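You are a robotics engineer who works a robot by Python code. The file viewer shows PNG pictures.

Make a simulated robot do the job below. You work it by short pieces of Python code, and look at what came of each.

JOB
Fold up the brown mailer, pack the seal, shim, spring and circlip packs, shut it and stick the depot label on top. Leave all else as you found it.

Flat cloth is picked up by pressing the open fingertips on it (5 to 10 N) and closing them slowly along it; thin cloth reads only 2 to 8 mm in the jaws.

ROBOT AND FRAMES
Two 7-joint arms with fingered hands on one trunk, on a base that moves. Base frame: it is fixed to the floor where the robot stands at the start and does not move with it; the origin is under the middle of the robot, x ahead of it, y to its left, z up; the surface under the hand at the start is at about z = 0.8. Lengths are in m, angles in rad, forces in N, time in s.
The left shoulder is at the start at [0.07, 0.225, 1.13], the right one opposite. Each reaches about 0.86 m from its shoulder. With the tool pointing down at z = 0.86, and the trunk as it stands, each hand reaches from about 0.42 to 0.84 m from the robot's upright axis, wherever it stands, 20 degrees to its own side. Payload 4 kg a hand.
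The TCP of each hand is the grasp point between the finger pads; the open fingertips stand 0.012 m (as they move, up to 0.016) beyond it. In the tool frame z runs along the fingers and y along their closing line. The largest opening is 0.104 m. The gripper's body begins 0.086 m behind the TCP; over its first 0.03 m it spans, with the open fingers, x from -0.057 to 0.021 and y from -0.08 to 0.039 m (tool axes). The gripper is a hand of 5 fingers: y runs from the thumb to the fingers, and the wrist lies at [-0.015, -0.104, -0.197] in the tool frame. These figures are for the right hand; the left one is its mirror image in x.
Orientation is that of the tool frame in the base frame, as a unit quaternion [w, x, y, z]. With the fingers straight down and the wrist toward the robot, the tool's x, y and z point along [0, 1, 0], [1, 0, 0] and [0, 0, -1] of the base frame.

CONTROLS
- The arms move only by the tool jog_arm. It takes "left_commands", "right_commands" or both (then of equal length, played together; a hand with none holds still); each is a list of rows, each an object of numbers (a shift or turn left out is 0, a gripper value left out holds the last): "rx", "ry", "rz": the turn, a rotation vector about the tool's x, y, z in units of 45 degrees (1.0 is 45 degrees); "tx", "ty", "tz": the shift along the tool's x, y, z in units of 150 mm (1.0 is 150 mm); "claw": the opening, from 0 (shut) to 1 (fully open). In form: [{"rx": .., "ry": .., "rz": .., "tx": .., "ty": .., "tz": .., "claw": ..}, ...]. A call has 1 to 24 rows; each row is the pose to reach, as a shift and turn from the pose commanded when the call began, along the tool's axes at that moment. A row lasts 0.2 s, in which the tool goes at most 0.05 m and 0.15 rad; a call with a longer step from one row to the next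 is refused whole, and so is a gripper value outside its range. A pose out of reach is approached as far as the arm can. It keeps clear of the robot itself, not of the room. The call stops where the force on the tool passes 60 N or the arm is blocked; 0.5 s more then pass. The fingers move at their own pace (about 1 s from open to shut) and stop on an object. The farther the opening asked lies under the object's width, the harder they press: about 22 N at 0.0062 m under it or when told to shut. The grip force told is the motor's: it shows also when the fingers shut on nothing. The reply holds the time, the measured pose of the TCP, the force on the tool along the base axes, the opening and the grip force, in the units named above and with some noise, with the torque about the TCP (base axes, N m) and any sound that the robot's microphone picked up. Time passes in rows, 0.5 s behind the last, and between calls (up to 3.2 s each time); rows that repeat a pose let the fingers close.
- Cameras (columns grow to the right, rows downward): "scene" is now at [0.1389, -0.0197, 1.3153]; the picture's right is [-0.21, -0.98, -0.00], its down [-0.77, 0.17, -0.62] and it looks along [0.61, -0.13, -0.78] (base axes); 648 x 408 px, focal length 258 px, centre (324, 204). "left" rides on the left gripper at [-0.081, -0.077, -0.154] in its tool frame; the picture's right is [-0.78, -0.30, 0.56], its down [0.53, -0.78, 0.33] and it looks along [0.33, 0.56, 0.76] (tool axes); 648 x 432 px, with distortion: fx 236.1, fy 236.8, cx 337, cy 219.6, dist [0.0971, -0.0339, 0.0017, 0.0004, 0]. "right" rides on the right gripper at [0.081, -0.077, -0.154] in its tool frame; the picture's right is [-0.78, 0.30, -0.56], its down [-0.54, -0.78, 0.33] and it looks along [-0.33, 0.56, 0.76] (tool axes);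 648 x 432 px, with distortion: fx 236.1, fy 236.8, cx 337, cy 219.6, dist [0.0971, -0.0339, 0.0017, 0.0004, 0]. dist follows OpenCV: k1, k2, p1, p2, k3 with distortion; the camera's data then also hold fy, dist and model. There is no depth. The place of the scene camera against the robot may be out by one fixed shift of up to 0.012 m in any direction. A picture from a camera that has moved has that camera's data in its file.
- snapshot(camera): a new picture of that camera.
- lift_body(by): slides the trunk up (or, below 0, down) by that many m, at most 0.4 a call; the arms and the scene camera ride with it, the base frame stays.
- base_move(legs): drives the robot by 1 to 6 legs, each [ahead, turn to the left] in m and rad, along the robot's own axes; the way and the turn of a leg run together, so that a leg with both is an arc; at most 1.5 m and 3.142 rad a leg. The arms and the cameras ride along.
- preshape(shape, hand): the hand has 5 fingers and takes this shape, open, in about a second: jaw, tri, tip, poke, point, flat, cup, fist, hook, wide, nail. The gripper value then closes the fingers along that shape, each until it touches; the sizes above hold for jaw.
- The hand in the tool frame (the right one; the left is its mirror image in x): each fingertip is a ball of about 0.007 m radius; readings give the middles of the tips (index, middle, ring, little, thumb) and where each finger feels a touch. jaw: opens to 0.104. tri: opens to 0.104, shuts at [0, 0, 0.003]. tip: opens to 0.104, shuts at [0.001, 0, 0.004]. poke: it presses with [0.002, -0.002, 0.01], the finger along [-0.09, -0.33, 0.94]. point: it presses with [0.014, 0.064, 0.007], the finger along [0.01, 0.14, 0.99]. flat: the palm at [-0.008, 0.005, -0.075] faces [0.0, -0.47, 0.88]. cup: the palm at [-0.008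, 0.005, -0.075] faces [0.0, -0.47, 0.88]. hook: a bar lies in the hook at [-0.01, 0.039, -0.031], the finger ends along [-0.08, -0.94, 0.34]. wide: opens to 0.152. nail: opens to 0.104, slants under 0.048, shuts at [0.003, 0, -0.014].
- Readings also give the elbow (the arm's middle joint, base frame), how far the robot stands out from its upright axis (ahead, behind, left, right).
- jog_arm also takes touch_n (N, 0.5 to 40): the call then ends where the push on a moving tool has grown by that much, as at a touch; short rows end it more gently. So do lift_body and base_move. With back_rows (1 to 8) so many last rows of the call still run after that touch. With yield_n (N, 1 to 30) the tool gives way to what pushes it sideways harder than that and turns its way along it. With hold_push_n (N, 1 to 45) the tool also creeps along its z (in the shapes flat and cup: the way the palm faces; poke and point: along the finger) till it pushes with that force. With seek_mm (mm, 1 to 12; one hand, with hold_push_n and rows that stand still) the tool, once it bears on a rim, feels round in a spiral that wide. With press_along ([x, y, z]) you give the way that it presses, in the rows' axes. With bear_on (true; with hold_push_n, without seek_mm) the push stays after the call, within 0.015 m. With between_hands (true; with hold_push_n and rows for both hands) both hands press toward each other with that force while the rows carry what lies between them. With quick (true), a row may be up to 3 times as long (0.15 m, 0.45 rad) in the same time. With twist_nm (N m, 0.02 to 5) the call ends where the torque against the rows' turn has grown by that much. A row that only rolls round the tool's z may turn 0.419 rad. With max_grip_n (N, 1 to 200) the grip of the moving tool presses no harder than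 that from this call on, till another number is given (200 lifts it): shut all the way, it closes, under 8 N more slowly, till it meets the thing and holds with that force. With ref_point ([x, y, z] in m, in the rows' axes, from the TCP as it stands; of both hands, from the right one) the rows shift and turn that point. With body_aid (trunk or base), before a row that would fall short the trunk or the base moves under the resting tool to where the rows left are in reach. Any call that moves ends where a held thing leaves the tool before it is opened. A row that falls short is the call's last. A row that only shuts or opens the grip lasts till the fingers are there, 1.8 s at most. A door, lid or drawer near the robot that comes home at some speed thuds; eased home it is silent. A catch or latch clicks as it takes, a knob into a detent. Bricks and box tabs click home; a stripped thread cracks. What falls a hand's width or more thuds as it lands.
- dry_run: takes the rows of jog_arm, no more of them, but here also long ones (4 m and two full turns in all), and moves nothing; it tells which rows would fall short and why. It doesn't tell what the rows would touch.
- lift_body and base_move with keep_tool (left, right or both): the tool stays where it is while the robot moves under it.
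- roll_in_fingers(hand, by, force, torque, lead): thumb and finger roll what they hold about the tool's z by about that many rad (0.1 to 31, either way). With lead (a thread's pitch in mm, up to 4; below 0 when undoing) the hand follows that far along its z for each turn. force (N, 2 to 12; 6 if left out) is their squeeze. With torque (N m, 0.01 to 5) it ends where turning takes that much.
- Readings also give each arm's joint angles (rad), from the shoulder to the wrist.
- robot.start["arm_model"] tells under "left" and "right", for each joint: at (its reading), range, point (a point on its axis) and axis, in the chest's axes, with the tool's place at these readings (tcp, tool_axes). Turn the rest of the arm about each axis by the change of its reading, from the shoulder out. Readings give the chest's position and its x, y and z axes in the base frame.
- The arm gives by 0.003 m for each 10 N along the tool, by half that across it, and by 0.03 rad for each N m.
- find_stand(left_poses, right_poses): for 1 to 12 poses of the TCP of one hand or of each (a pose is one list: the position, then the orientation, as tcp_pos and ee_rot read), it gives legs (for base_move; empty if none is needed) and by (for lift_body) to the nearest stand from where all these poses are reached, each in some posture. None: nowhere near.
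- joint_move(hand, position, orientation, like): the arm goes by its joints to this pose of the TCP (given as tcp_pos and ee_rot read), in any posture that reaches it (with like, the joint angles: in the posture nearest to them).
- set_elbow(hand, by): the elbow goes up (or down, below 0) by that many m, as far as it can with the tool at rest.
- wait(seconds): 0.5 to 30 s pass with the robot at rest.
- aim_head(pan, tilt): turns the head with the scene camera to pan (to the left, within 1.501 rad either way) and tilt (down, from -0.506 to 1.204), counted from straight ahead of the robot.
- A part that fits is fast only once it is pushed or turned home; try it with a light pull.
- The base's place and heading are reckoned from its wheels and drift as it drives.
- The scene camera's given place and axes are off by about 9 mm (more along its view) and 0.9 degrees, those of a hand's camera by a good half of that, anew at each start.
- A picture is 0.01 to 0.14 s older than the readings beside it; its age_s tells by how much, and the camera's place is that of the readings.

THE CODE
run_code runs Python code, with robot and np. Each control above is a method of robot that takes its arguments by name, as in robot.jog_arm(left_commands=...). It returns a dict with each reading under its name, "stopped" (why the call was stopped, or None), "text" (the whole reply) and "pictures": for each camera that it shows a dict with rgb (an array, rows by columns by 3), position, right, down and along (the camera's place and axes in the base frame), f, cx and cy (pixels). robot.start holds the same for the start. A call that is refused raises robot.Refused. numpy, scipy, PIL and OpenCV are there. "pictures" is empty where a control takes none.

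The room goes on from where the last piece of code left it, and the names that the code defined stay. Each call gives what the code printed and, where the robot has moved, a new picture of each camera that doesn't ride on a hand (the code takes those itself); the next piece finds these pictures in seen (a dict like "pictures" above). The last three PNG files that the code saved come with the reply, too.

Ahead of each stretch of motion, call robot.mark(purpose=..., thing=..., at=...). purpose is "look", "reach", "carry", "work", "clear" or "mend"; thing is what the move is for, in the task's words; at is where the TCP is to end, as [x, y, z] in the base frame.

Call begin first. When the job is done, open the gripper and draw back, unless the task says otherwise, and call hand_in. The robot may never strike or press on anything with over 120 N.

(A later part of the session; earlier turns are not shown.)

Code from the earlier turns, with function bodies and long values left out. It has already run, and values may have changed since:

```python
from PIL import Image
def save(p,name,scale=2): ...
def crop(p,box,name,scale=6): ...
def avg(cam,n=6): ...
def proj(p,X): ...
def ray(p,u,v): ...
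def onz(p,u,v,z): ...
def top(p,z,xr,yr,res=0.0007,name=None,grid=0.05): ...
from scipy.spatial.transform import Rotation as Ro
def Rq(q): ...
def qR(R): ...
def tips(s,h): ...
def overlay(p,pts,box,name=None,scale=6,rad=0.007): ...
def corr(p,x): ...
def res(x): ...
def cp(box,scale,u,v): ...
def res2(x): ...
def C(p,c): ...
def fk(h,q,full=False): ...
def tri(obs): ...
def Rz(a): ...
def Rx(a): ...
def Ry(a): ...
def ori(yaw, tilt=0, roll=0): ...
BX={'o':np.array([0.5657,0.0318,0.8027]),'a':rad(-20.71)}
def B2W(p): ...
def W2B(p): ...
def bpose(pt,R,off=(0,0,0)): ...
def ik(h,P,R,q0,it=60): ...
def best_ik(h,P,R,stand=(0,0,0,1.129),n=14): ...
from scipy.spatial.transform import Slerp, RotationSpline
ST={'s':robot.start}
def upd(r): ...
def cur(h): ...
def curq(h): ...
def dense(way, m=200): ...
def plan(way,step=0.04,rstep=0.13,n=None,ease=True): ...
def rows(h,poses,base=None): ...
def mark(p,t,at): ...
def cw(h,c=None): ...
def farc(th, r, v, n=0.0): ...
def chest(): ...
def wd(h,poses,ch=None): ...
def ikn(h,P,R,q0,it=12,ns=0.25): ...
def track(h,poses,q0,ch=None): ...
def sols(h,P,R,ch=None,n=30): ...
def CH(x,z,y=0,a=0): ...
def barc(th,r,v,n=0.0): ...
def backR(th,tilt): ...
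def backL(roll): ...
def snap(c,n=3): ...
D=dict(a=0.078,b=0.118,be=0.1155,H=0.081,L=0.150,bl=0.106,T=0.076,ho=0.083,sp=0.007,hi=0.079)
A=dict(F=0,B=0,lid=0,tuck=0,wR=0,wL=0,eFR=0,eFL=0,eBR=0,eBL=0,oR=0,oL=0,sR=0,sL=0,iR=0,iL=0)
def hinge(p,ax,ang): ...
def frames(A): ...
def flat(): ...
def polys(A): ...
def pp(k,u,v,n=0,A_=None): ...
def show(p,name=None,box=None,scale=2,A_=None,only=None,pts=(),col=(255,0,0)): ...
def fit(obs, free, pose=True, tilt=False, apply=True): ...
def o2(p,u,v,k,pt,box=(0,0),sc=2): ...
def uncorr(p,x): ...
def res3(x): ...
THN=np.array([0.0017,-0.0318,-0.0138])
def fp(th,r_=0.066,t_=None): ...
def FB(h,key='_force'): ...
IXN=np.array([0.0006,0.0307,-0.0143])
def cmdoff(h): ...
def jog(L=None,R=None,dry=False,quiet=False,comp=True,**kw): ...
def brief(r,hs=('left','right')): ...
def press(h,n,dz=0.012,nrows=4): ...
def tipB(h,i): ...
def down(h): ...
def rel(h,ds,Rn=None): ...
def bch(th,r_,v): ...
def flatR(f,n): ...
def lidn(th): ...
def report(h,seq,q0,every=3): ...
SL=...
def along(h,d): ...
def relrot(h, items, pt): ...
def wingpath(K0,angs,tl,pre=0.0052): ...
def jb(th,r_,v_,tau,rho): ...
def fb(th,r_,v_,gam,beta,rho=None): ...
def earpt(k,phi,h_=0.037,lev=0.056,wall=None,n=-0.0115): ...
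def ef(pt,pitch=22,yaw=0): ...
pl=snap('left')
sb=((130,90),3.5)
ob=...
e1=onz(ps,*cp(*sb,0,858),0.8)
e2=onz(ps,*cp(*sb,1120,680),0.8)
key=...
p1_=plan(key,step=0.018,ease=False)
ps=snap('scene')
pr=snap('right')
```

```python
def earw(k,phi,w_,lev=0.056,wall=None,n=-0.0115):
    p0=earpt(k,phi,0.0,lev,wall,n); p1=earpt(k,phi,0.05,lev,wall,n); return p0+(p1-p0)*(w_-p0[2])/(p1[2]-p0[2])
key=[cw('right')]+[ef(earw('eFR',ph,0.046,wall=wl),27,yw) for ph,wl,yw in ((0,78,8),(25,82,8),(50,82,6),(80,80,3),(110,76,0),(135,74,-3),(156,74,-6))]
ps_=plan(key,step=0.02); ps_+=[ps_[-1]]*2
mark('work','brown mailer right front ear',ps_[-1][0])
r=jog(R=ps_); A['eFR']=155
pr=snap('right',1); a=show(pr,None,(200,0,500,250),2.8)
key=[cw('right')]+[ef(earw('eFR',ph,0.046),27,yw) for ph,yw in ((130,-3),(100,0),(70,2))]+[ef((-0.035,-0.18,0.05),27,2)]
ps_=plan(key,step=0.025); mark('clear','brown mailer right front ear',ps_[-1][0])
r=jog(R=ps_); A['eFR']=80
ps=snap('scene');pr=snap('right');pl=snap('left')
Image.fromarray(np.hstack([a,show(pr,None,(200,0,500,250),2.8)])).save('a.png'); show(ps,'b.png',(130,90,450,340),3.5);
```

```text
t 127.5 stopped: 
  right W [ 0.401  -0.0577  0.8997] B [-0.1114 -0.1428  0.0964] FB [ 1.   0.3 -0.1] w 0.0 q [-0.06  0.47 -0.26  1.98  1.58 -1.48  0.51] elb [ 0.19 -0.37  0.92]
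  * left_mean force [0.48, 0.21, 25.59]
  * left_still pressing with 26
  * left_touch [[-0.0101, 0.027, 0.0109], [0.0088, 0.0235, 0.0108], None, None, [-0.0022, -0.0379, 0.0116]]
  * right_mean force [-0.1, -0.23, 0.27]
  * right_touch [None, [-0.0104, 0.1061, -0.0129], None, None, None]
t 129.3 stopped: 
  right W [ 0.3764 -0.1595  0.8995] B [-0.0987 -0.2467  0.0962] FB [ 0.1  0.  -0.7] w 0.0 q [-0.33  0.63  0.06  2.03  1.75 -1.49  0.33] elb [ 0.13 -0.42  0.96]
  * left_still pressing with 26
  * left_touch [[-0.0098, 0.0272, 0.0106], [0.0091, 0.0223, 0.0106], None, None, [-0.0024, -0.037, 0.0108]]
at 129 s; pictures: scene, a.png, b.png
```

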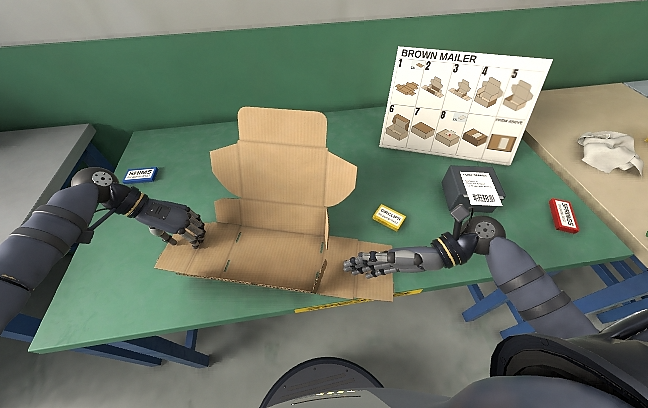

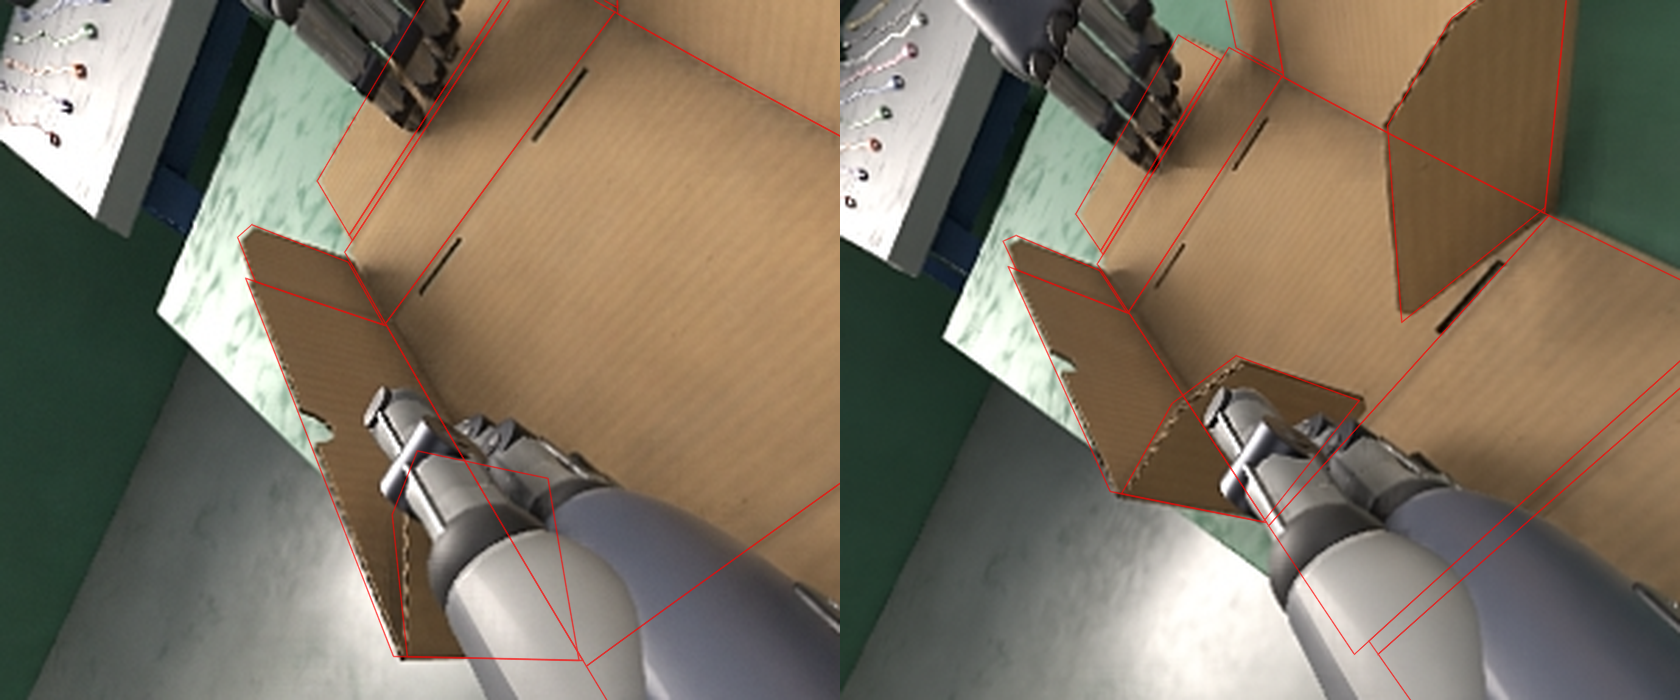

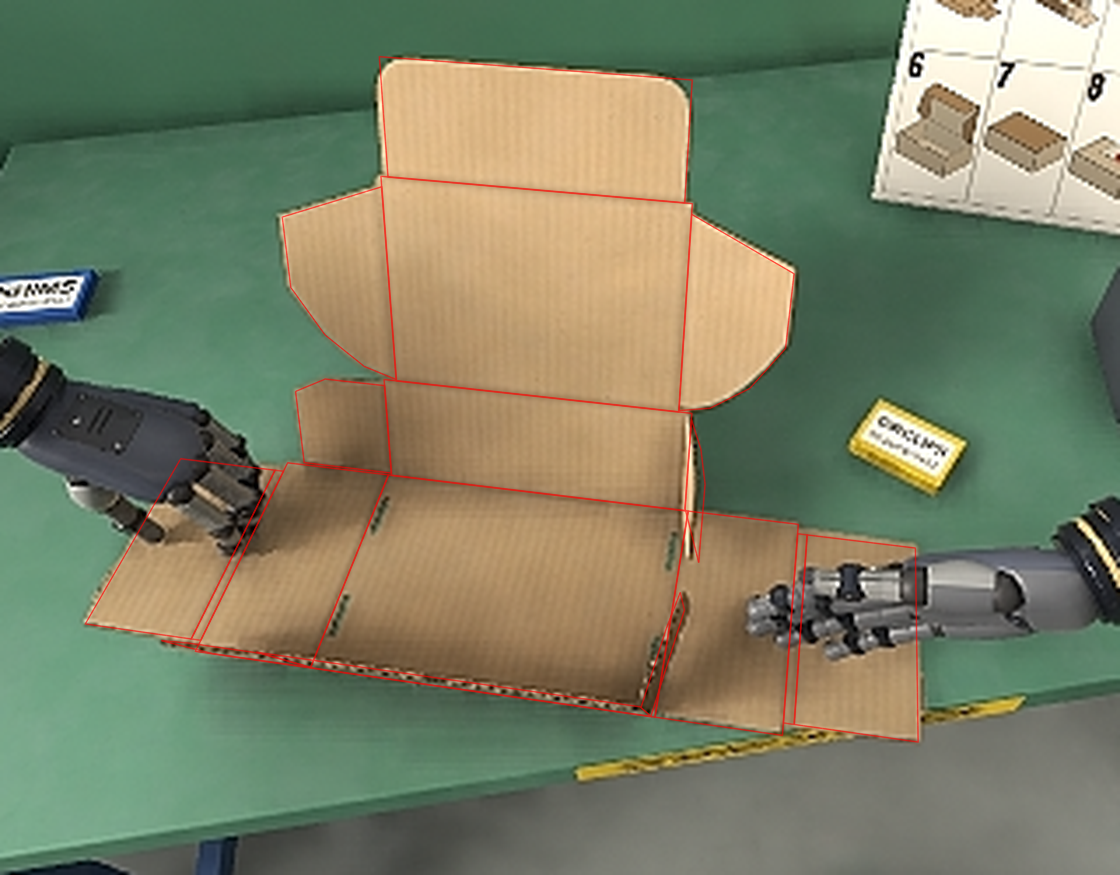

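```python
A.update(eFR=81,eBR=78,F=76)
r=upd(robot.preshape(shape='nail',hand='right'))
Lh=bpose((-0.008,0.072,0.02),ori(-68,0))
Lp=plan([cw('left',0.4),(*bpose((-0.005,0.22,0.035),ori(-82,0)),0.35),(*bpose((-0.008,0.10,0.04),ori(-70,0)),0.0),(*Lh,0)],step=0.03)
Rc_=ori(55,25)
Rp=plan([cw('right',1),(*bpose((-0.10,-0.31,0.06),ori(65,20,-35),THN),0.6),(*bpose((-0.085,-0.312,0.005),Rc_,THN),0.46),(*bpose((-0.078,-0.304,-0.014),Rc_,THN),0.46)])
T=report('right',Rp,curq('right'),3)
for p in Rp[::2]: print(W2B(p[0]+p[1]@THN),W2B(p[0]+p[1]@IXN),W2B(p[0]+p[1]@[0.081,-0.077,-0.154]))
jog(Lp,Rp,dry=True);
```

```text
0 [-0.34  0.69  0.04  2.06  1.74 -1.43  0.29] err 0.000 m 0.45 [ 0.12 -0.44  0.97] 0.36
3 [-0.41  0.83  0.05  2.25  1.58 -1.24  0.18] err 0.000 m 0.26 [ 0.12 -0.47  1.01] 0.31
6 [-0.54  0.89  0.1   2.44  1.32 -1.08  0.1 ] err 0.000 m 0.08 [ 0.1  -0.48  1.03] 0.26
9 [-0.73  0.85  0.13  2.5   0.94 -0.96 -0.03] err 0.046 m 0.01 [ 0.06 -0.47  1.04] 0.21
12 [-0.95  0.7   0.09  2.5   0.53 -0.75 -0.27] err 0.089 m 0.01 [-0.   -0.44  1.06] 0.2
15 [-1.09  0.56 -0.02  2.5   0.17 -0.39 -0.52] err 0.050 m 0.01 [-0.05 -0.4   1.07] 0.22
18 [-1.08  0.63  0.01  2.49  0.29 -0.25 -0.39] err 0.000 m 0.03 [-0.04 -0.42  1.08] 0.24
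21 [-0.94  0.82 -0.06  2.28  0.59 -0.12 -0.17] err 0.000 m 0.21 [ 0.02 -0.47  1.07] 0.3
22 [-0.86  0.81 -0.12  2.23  0.58 -0.12 -0.17] err 0.000 m 0.28 [ 0.03 -0.46  1.06] 0.32
[-0.1029 -0.2775  0.1132] [-0.0705 -0.2296  0.0896] [-0.0114 -0.3363  0.2403]
[-0.1043 -0.2811  0.1121] [-0.0687 -0.2328  0.0947] [-0.0443 -0.3308  0.2601]
[-0.1055 -0.2848  0.1091] [-0.0684 -0.2356  0.0985] [-0.0815 -0.3261  0.2695]
[-0.1064 -0.2886  0.1044] [-0.0695 -0.2383  0.1006] [-0.1204 -0.3226  0.2676]
[-0.1066 -0.2928  0.0978] [-0.0717 -0.241   0.1007] [-0.1596 -0.3208  0.254 ]
[-0.1062 -0.2969  0.0899] [-0.0748 -0.2436  0.0986] [-0.1944 -0.3212  0.23  ]
[-0.105  -0.3012  0.0808] [-0.0784 -0.2462  0.0943] [-0.2235 -0.3239  0.1966]
[-0.1029 -0.3056  0.0707] [-0.0822 -0.249   0.0875] [-0.2451 -0.329   0.1556]
[-0.1    -0.3101  0.0596] [-0.0855 -0.2523  0.0784] [-0.2572 -0.3364  0.1104]
[-0.0968 -0.3134  0.0455] [-0.0748 -0.2599  0.0692] [-0.2429 -0.3408  0.1223]
[-0.0896 -0.3139  0.021 ] [-0.0599 -0.2656  0.0474] [-0.2204 -0.3466  0.1201]
[-0.078 -0.304 -0.014] [-0.0447 -0.2584  0.0129] [-0.2004 -0.3406  0.094 ]
23 rows: right hand would fall short: row 9, 10, 11, 12, 13, 14, 15, 16, 17, 18, 19, 20 (row 9: joint 4 at its end (1 is at the shoulder); short by 0.002 m and 0.087 rad; another posture of the arm reaches the last pose; with body_aid the robot looks for a place from which the rows are in reach)
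at 131 s; pictures: scene
```

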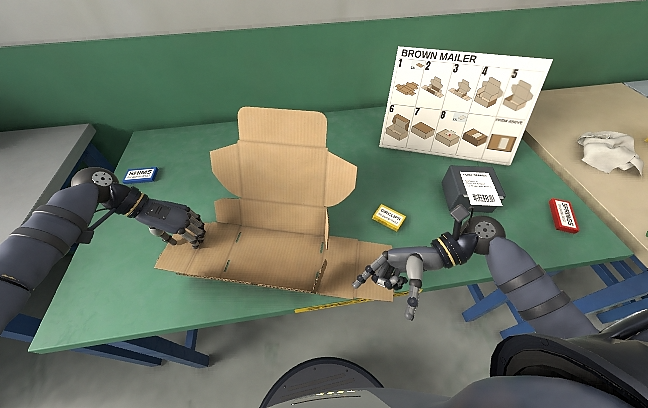

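```python
Rc_=ori(80,28); R0=Rz(BX['a']).T@cur('right')[1]
def mixR(Ra,Rb,t): return Slerp([0,1],Ro.from_matrix([Ra,Rb]))(t).as_matrix()
Rp=plan([cw('right',1),(*bpose((-0.075,-0.315,0.06),mixR(R0,Rc_,0.6),THN),0.6),(*bpose((-0.070,-0.318,0.01),mixR(R0,Rc_,0.95),THN),0.46),(*bpose((-0.068,-0.310,-0.014),Rc_,THN),0.46)])
T=report('right',Rp,curq('right'),3)
for p in Rp[::3]: print(W2B(p[0]+p[1]@THN),W2B(p[0]+p[1]@IXN),W2B(p[0]+p[1]@[0.081,-0.077,-0.154]))
jog(Lp,Rp,dry=True);
```

```text
0 [-0.34  0.68  0.05  2.04  1.77 -1.44  0.26] err 0.000 m 0.47 [ 0.12 -0.43  0.97] 0.37
3 [-0.41  0.77  0.09  2.09  1.75 -1.29 -0.06] err 0.000 m 0.43 [ 0.11 -0.46  1.  ] 0.36
6 [-0.52  0.77  0.16  2.14  1.69 -1.16 -0.41] err 0.000 m 0.38 [ 0.09 -0.46  1.01] 0.34
9 [-0.64  0.68  0.22  2.18  1.63 -1.04 -0.8 ] err 0.000 m 0.33 [ 0.05 -0.44  1.  ] 0.33
12 [-0.71  0.52  0.22  2.12  1.65 -0.96 -1.35] err 0.000 m 0.39 [ 0.02 -0.39  0.99] 0.35
13 [-0.7   0.49  0.18  2.08  1.65 -0.94 -1.45] err 0.000 m 0.44 [ 0.02 -0.38  0.98] 0.36
[-0.0999 -0.2805  0.1111] [-0.0675 -0.2321  0.0883] [-0.0076 -0.3418  0.2364]
[-0.0862 -0.3001  0.094 ] [-0.0511 -0.249   0.0858] [-0.0395 -0.364   0.2414]
[-0.077  -0.3127  0.0707] [-0.0446 -0.2596  0.0773] [-0.0809 -0.3827  0.2226]
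[-0.0735 -0.3168  0.0455] [-0.049  -0.2627  0.065 ] [-0.1254 -0.3954  0.1838]
[-0.0694 -0.3164  0.0035] [-0.0569 -0.2624  0.0324] [-0.1613 -0.4053  0.1114]
14 rows: every row is in reach
at 133 s; pictures: scene
```

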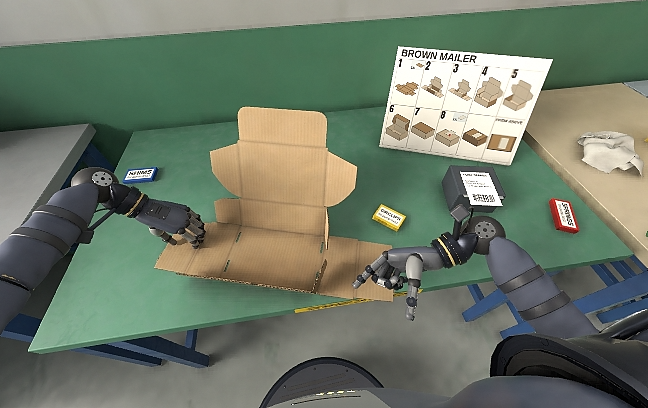

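```python
mark('reach','brown mailer right side wall',Rp[-1][0])
r=jog(Lp,Rp); r=press('left',22,0.010); print(ST['s']['right_fingertips'],W2B(tips(ST['s'],'right'))[[0,4]])
ps=snap('scene');pr=snap('right')
Image.fromarray(np.hstack([show(pr,None,(200,130,480,400),2.6,pts=tips(ST['s'],'right')[[0,4]]),show(ps,None,(290,200,450,340),702/140,pts=tips(ST['s'],'right')[[0,4]])[:702]])).save('a.png')
```

```text
t 133.9 stopped: stopped in row 3 (left hand): the held thing left the tool; the commanded pose is now the 
  left W [0.6304 0.2447 0.8289] B [-0.0027  0.2209  0.0256] FB [-0.3  0.5  0.9] w 0.0264 q [ 0.74  0.74 -0.8   1.34  1.62 -1.48 -1.46] elb [0.37 0.44 1.04]
  right W [ 0.3832 -0.1645  0.8974] B [-0.0906 -0.249   0.0941] FB [-0.2  0.3  0.5] w 0.0918 q [-0.34  0.64  0.09  2.06  1.72 -1.48  0.23] elb [ 0.12 -0.42  0.97]
t 135.2 stopped: 
  left W [0.6292 0.2435 0.8148] B [-0.0034  0.2194  0.0115] FB [-1.7  0.9 22.7] w 0.0233 q [ 0.73  0.72 -0.81  1.3   1.61 -1.46 -1.49] elb [0.37 0.43 1.04]
  * left_mean force [-0.64, 1.47, 19.77]
  * left_still pressing with 22
  * left_touch [[-0.0102, 0.0184, 0.0111], [0.0075, 0.0165, 0.0117], None, None, [-0.0028, -0.0226, 0.0118]]
  * right_mean force [-0.09, 0.28, 0.22]
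[[-0.0002, 0.0517, 0.0046], [-0.009, -0.0039, -0.047], [-0.0253, -0.0067, -0.0557], [-0.0363, -0.0078, -0.0616], [0.0002, -0.0529, 0.0027]] [[-0.0684 -0.2097  0.0757]
 [-0.1213 -0.2932  0.1097]]
at 135 s; pictures: scene, a.png
```

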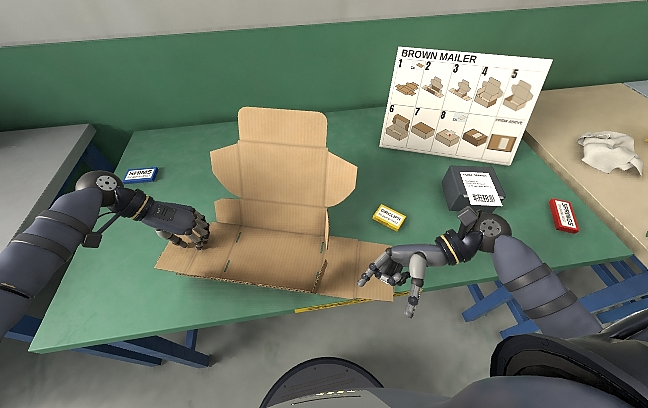

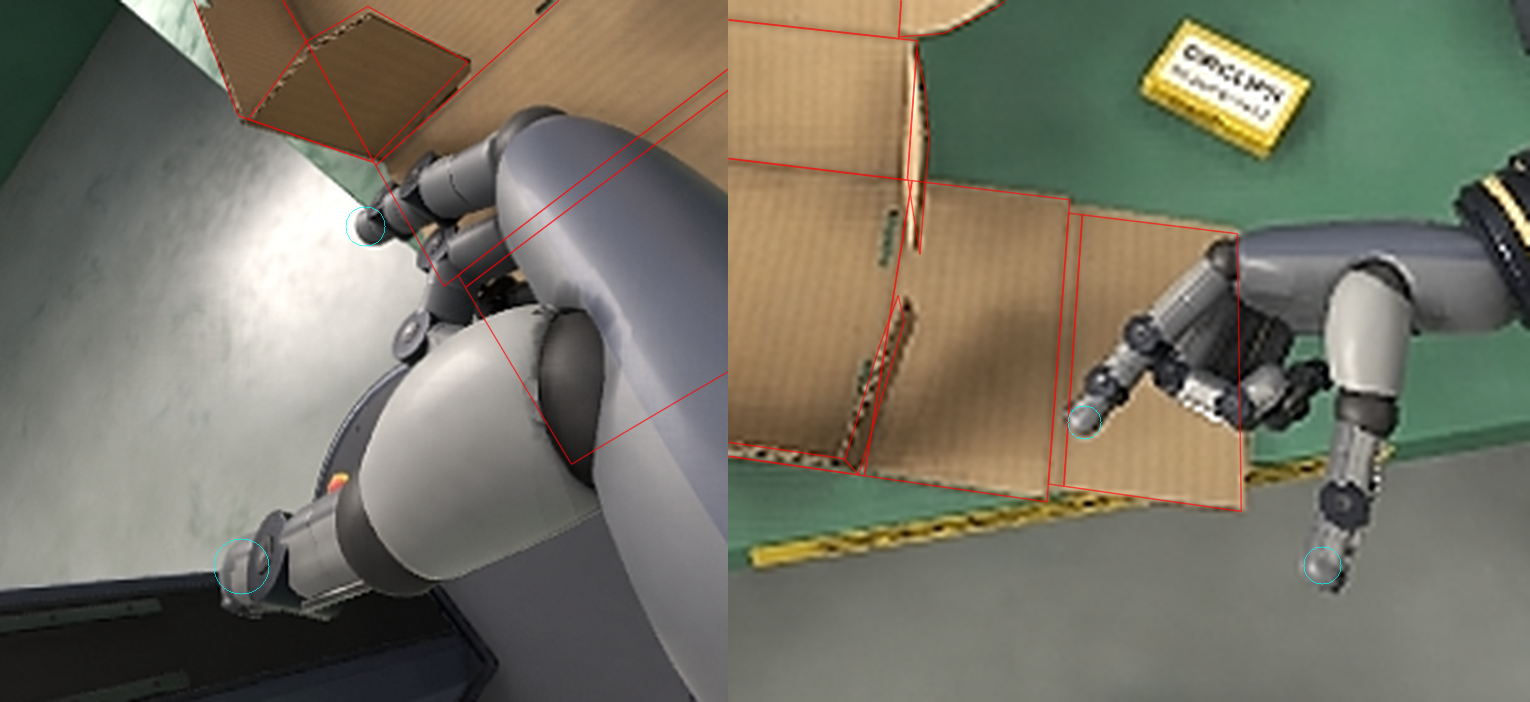

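```python
_jog=jog
def jog(L=None,R=None,must=True,**kw):
    r=_jog(L,R,**kw)
    if kw.get('dry'): return r
    st=r.get('stopped')
    if st and must and not kw.get('touch_n'): print(st); raise RuntimeError('stopped')
    return r
Lp=plan([cw('left',0.33),(*bpose((-0.005,0.205,0.033),ori(-82,0)),0.4),(*bpose((-0.008,0.11,0.04),ori(-70,0)),0.0),(*Lh,0)],step=0.025)
R0=Rz(BX['a']).T@cur('right')[1]
Rp=plan([cw('right',0.88),(*bpose((-0.075,-0.315,0.06),mixR(R0,Rc_,0.6),THN),0.55),(*bpose((-0.070,-0.318,0.01),mixR(R0,Rc_,0.95),THN),0.46),(*bpose((-0.068,-0.310,-0.014),Rc_,THN),0.46)])
mark('reach','brown mailer right side wall',Rp[-1][0])
r=jog(Lp,Rp); r=press('left',22,0.010); print(ST['s']['right_fingertips'],W2B(tips(ST['s'],'right'))[[0,4]])
ps=snap('scene');pr=snap('right')
Image.fromarray(np.hstack([show(pr,None,(200,130,480,400),2.6,pts=tips(ST['s'],'right')[[0,4]]),show(ps,None,(290,200,450,340),702/140,pts=tips(ST['s'],'right')[[0,4]])[:702]])).save('a.png')
```

```text
t 138.9 stopped: 
  left W [0.5709 0.1081 0.8239] B [-0.0105  0.0721  0.0206] FB [-0.3  0.3 -0.5] w 0.0 q [ 0.59  0.67 -0.86  1.75  1.34 -1.21 -0.84] elb [0.35 0.42 1.  ]
  right W [ 0.4006 -0.2008  0.7908] B [-0.0616 -0.2769 -0.0125] FB [ 0.8 -0.   0. ] w 0.0488 q [-0.67  0.33  0.28  2.08  1.56 -1.11 -1.45] elb [ 0.01 -0.33  0.96]
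t 139.9 stopped: 
  left W [0.5719 0.1053 0.8132] B [-0.0086  0.0698  0.0099] FB [-2.9  2.4 23.3] w 0.0 q [ 0.58  0.66 -0.86  1.72  1.33 -1.19 -0.87] elb [0.35 0.41 1.  ]
  * left_mean force [-2.9, 2.08, 23.4]
  * left_still pressing with 22
  * right_mean force [0.18, 0.03, -0.44]
[[0.001, 0.031, -0.0142], [-0.009, -0.0039, -0.047], [-0.0253, -0.0067, -0.0557], [-0.0363, -0.0078, -0.0616], [0.0007, -0.0321, -0.0143]] [[-0.0603 -0.2565  0.0138]
 [-0.0702 -0.3113 -0.0158]]
at 140 s; pictures: scene, a.png
```

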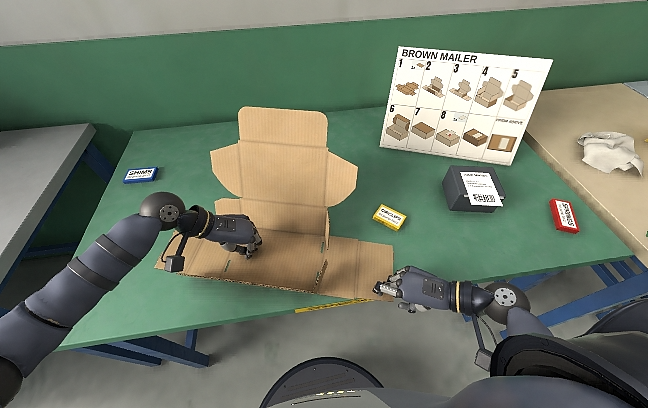

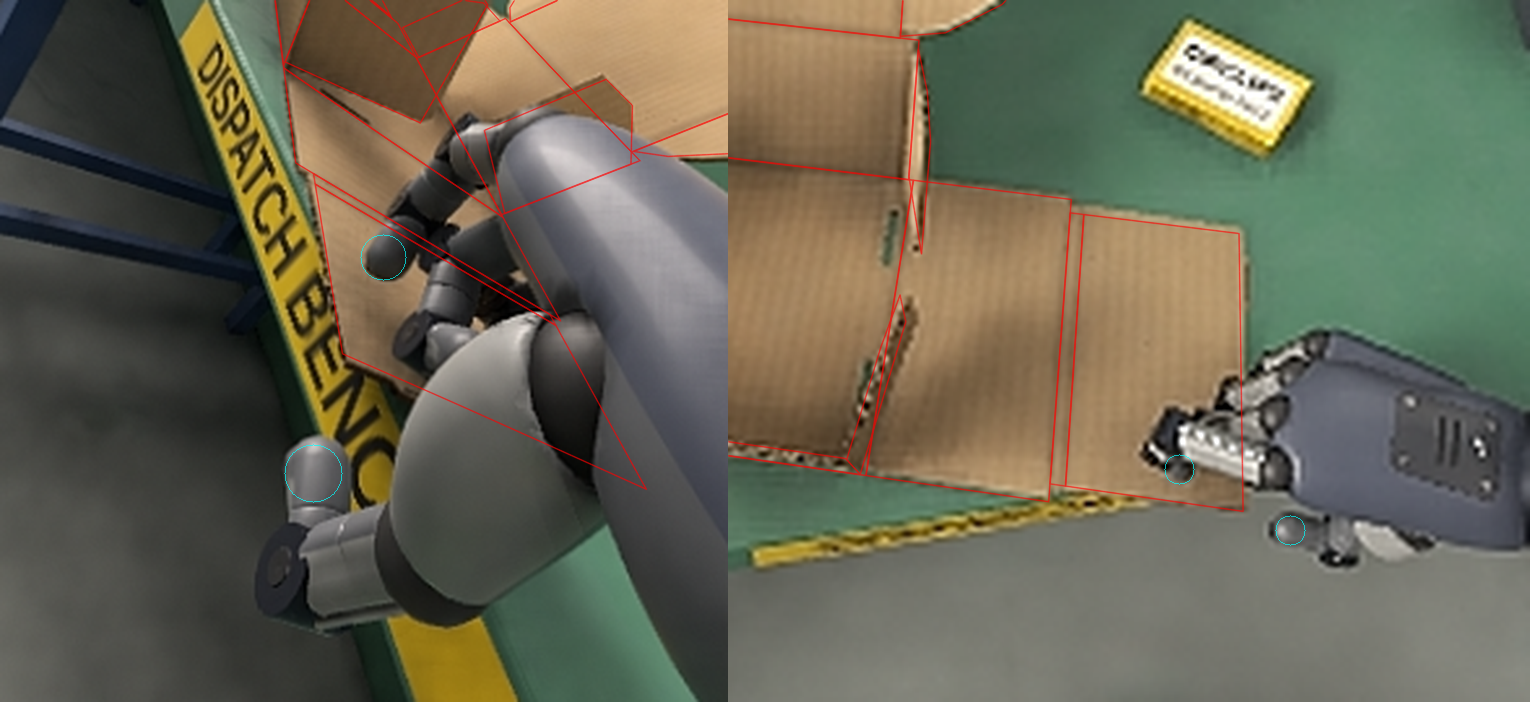

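```python
def sidept(sd,psi,beta,d,u,n=-0.011,panel='i'):
    A2=dict(A); A2['o'+sd]=psi; A2['s'+sd]=beta/2; A2['i'+sd]=beta/2; s=1 if sd=='L' else -1
    v=(D['b']+D['ho']+D['sp']+d) if panel=='i' else (D['b']+d)
    return pp(panel+sd,u,s*v,n,A2)
D['hi']=0.081
key=[bpose((-0.066,-0.296,-0.0155),Rc_,THN),bpose((-0.0635,-0.281,-0.015),Rc_,THN),bpose((-0.0635,-0.280,-0.006),Rc_,THN),bpose((-0.062,-0.279,0.008),Rc_,THN)]
arc=[bpose(sidept('R',ps,b,d,u),ori(yw,tl),THN) for ps,b,d,u,yw,tl in ((8,4,0.069,-0.056,81,28),(16,10,0.066,-0.048,83,28),(30,20,0.064,-0.04,86,28),(50,25,0.062,-0.033,88,26),(70,27,0.062,-0.03,90,22),(88,32,0.062,-0.03,90,16),(97,45,0.062,-0.03,90,10))]
ps_=key+plan([key[-1]]+arc,step=0.026,ease=False)
T=report('right',ps_,curq('right'),5); print(len(ps_),W2B(ps_[-1][0]+ps_[-1][1]@IXN))
mark('work','brown mailer right side wall',ps_[-1][0])
r=jog(R=ps_); A.update(oR=97,sR=22,iR=22)
ps=snap('scene',2);pl=snap('left',2)
show(pl,'a.png',scale=2); show(ps,'b.png',(130,90,450,340),3.5);
```

```text
0 [-0.63  0.34  0.23  2.08  1.53 -1.08 -1.42] err 0.000 m 0.44 [ 0.02 -0.34  0.96] 0.36
5 [-0.53  0.53  0.14  2.24  1.5  -1.02 -1.12] err 0.000 m 0.28 [ 0.06 -0.39  0.97] 0.32
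10 [-0.06  0.65 -0.2   2.37  1.24 -1.09 -0.54] err 0.000 m 0.15 [ 0.19 -0.42  0.96] 0.28
15 [ 0.48  0.42 -0.76  2.16  0.86 -1.31 -0.12] err 0.000 m 0.35 [ 0.34 -0.35  0.96] 0.34
16 [-0.0289 -0.0009  0.1467]
t 143.6 stopped: 
  right W [0.5196 0.021  0.9353] B [-0.028  -0.0274  0.132 ] FB [-0.1 -2.   0.3] w 0.0475 q [ 0.34  0.2  -0.56  2.17  0.76 -1.53 -0.3 ] elb [ 0.31 -0.28  0.92]
  * left_still pressing with 22
  * right_touch [None, None, None, None, [-0.002, -0.0264, -0.0063]]
at 144 s; pictures: scene, a.png, b.png
```

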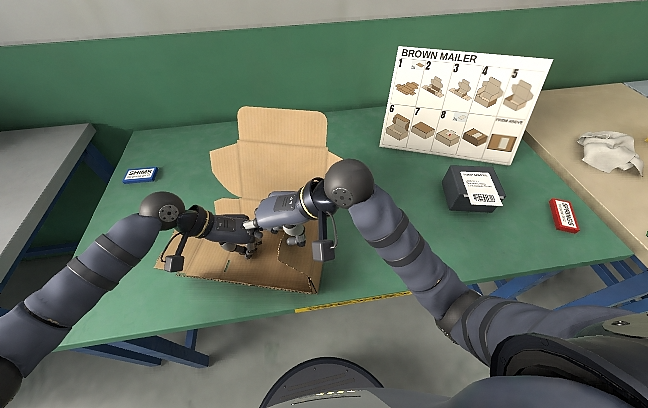

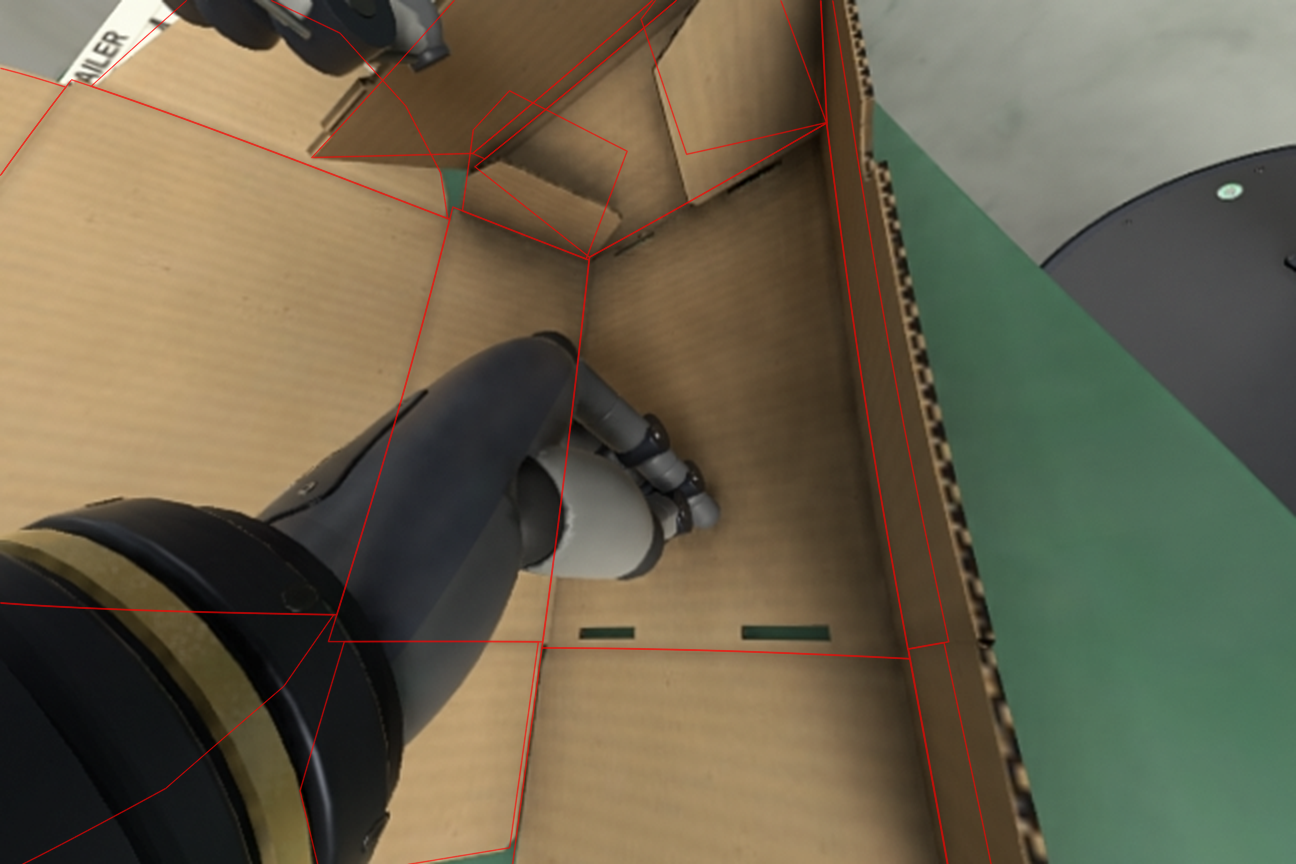

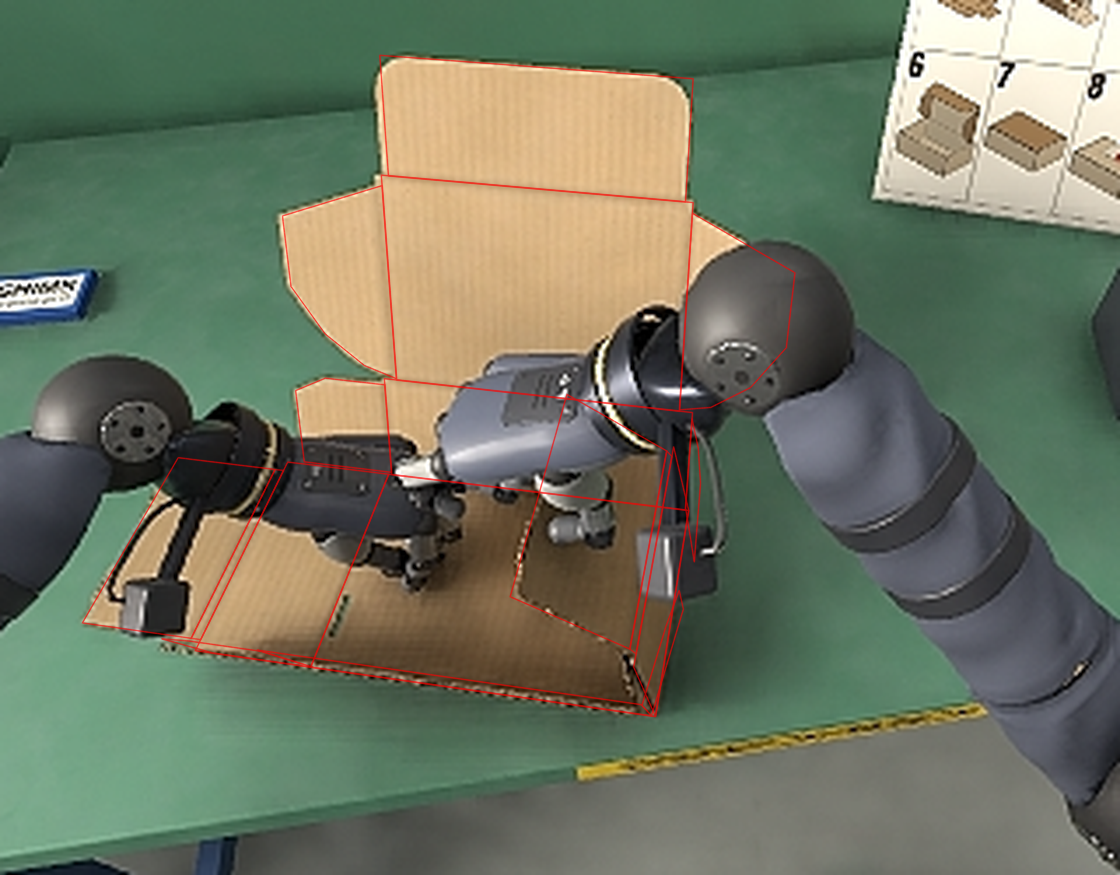

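```python
arc=[bpose(sidept('R',ps_,b,d,-0.03),ori(90,tl),THN) for ps_,b,d,tl in ((88,33,0.062,15),(72,26,0.062,22),(56,20,0.064,28),(44,15,0.070,34))]
out=[bpose((-0.03,-0.255,0.125),ori(90,42),THN),bpose((-0.025,-0.30,0.11),ori(90,50),THN)]
ps_=plan([cw('right')]+arc+out,step=0.032)
T=report('right',ps_,curq('right'),30)
mark('clear','brown mailer right side wall',ps_[-1][0])
r=jog(R=ps_); A.update(oR=47,sR=9,iR=9)
ps=snap('scene',2);pl=snap('left',2);pr=snap('right',2)
Image.fromarray(np.hstack([show(pl,None,(150,0,480,250),2.8),show(pr,None,(150,50,450,300),2.8)])).save('a.png'); show(ps,'b.png',(200,130,450,340),3.5);
```

```text
0 [ 0.33  0.3  -0.55  2.22  0.83 -1.46 -0.27] err 0.000 m 0.30 [ 0.31 -0.31  0.92] 0.32
8 [-0.56  0.64  0.3   2.07  2.2  -1.14 -1.53] err 0.000 m 0.45 [ 0.07 -0.43  0.99] 0.36
t 146.5 stopped: 
  right W [ 0.4398 -0.2049  0.928 ] B [-0.0234 -0.267   0.1247] FB [-0.1 -0.5  0.2] w 0.048 q [-0.47  0.42  0.4   2.06  2.03 -1.35 -1.41] elb [ 0.08 -0.37  0.95]
  * left_still pressing with 22
at 147 s; pictures: scene, a.png, b.png
```

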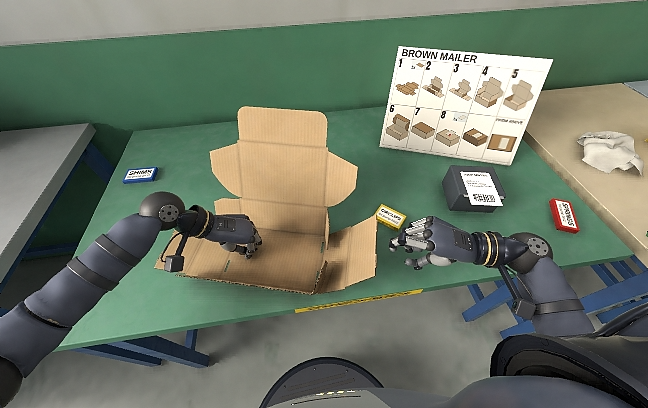

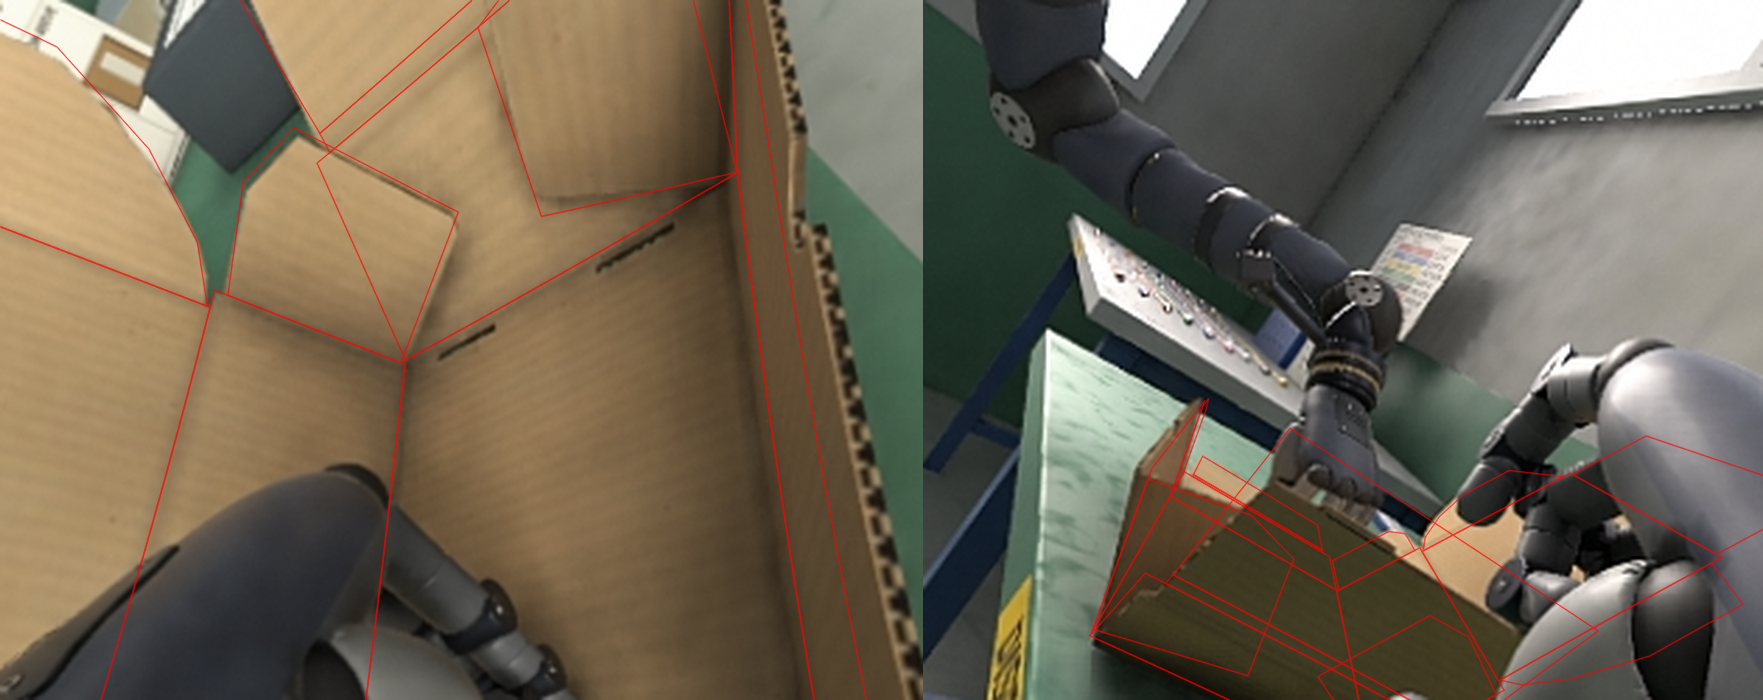

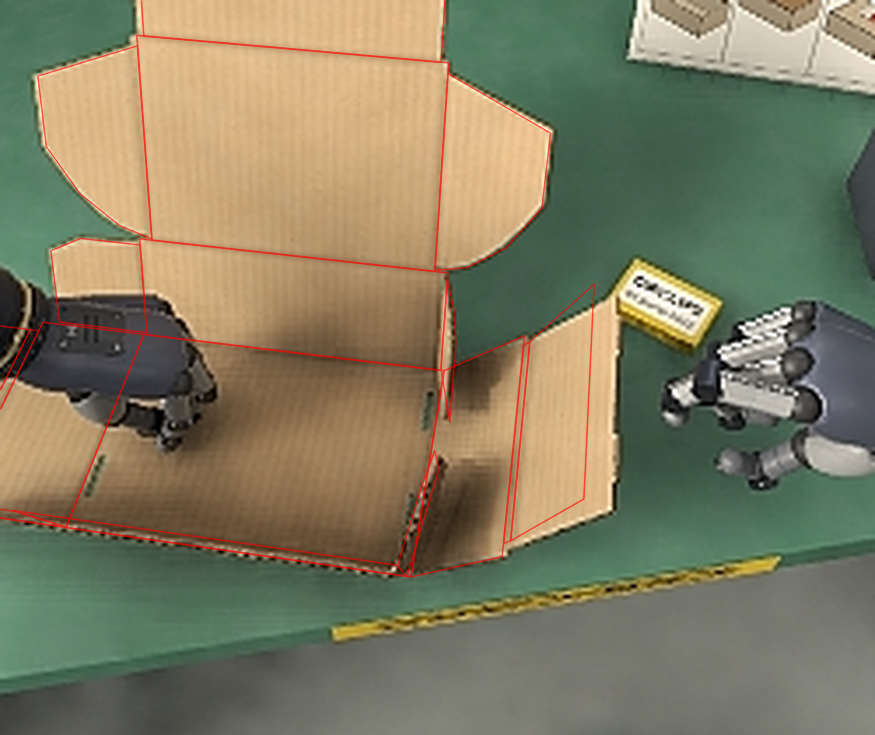

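```python
A['sR']=A['iR']=1.5
ps=snap('scene'); pl=snap('left'); pr=snap('right')
show(ps,'s.png',scale=2); show(pl,'l.png',scale=2); show(pr,'r.png',scale=2)
brief(ST['s'])
```

```text
t 146.5 stopped: 
  left W [0.5721 0.1054 0.8132] B [-0.0084  0.07    0.0099] FB [-3.  -1.7 21.7] w 0.0 q [ 0.58  0.66 -0.86  1.72  1.33 -1.19 -0.87] elb [0.35 0.42 1.  ]
  right W [ 0.4398 -0.2049  0.928 ] B [-0.0234 -0.267   0.1247] FB [-0.1 -0.5  0.2] w 0.048 q [-0.47  0.42  0.4   2.06  2.03 -1.35 -1.41] elb [ 0.08 -0.37  0.95]
  * left_mean force [-2.9, 2.08, 23.4]
  * left_still pressing with 22
  * right_mean force [0.18, 0.03, -0.44]
  * right_touch [None, None, None, None, [-0.002, -0.0264, -0.0063]]
  * left_touch [[-0.0102, 0.0184, 0.0111], [0.0075, 0.0165, 0.0117], None, None, [-0.0028, -0.0226, 0.0118]]
at 147 s; pictures: s.png, l.png, r.png
```

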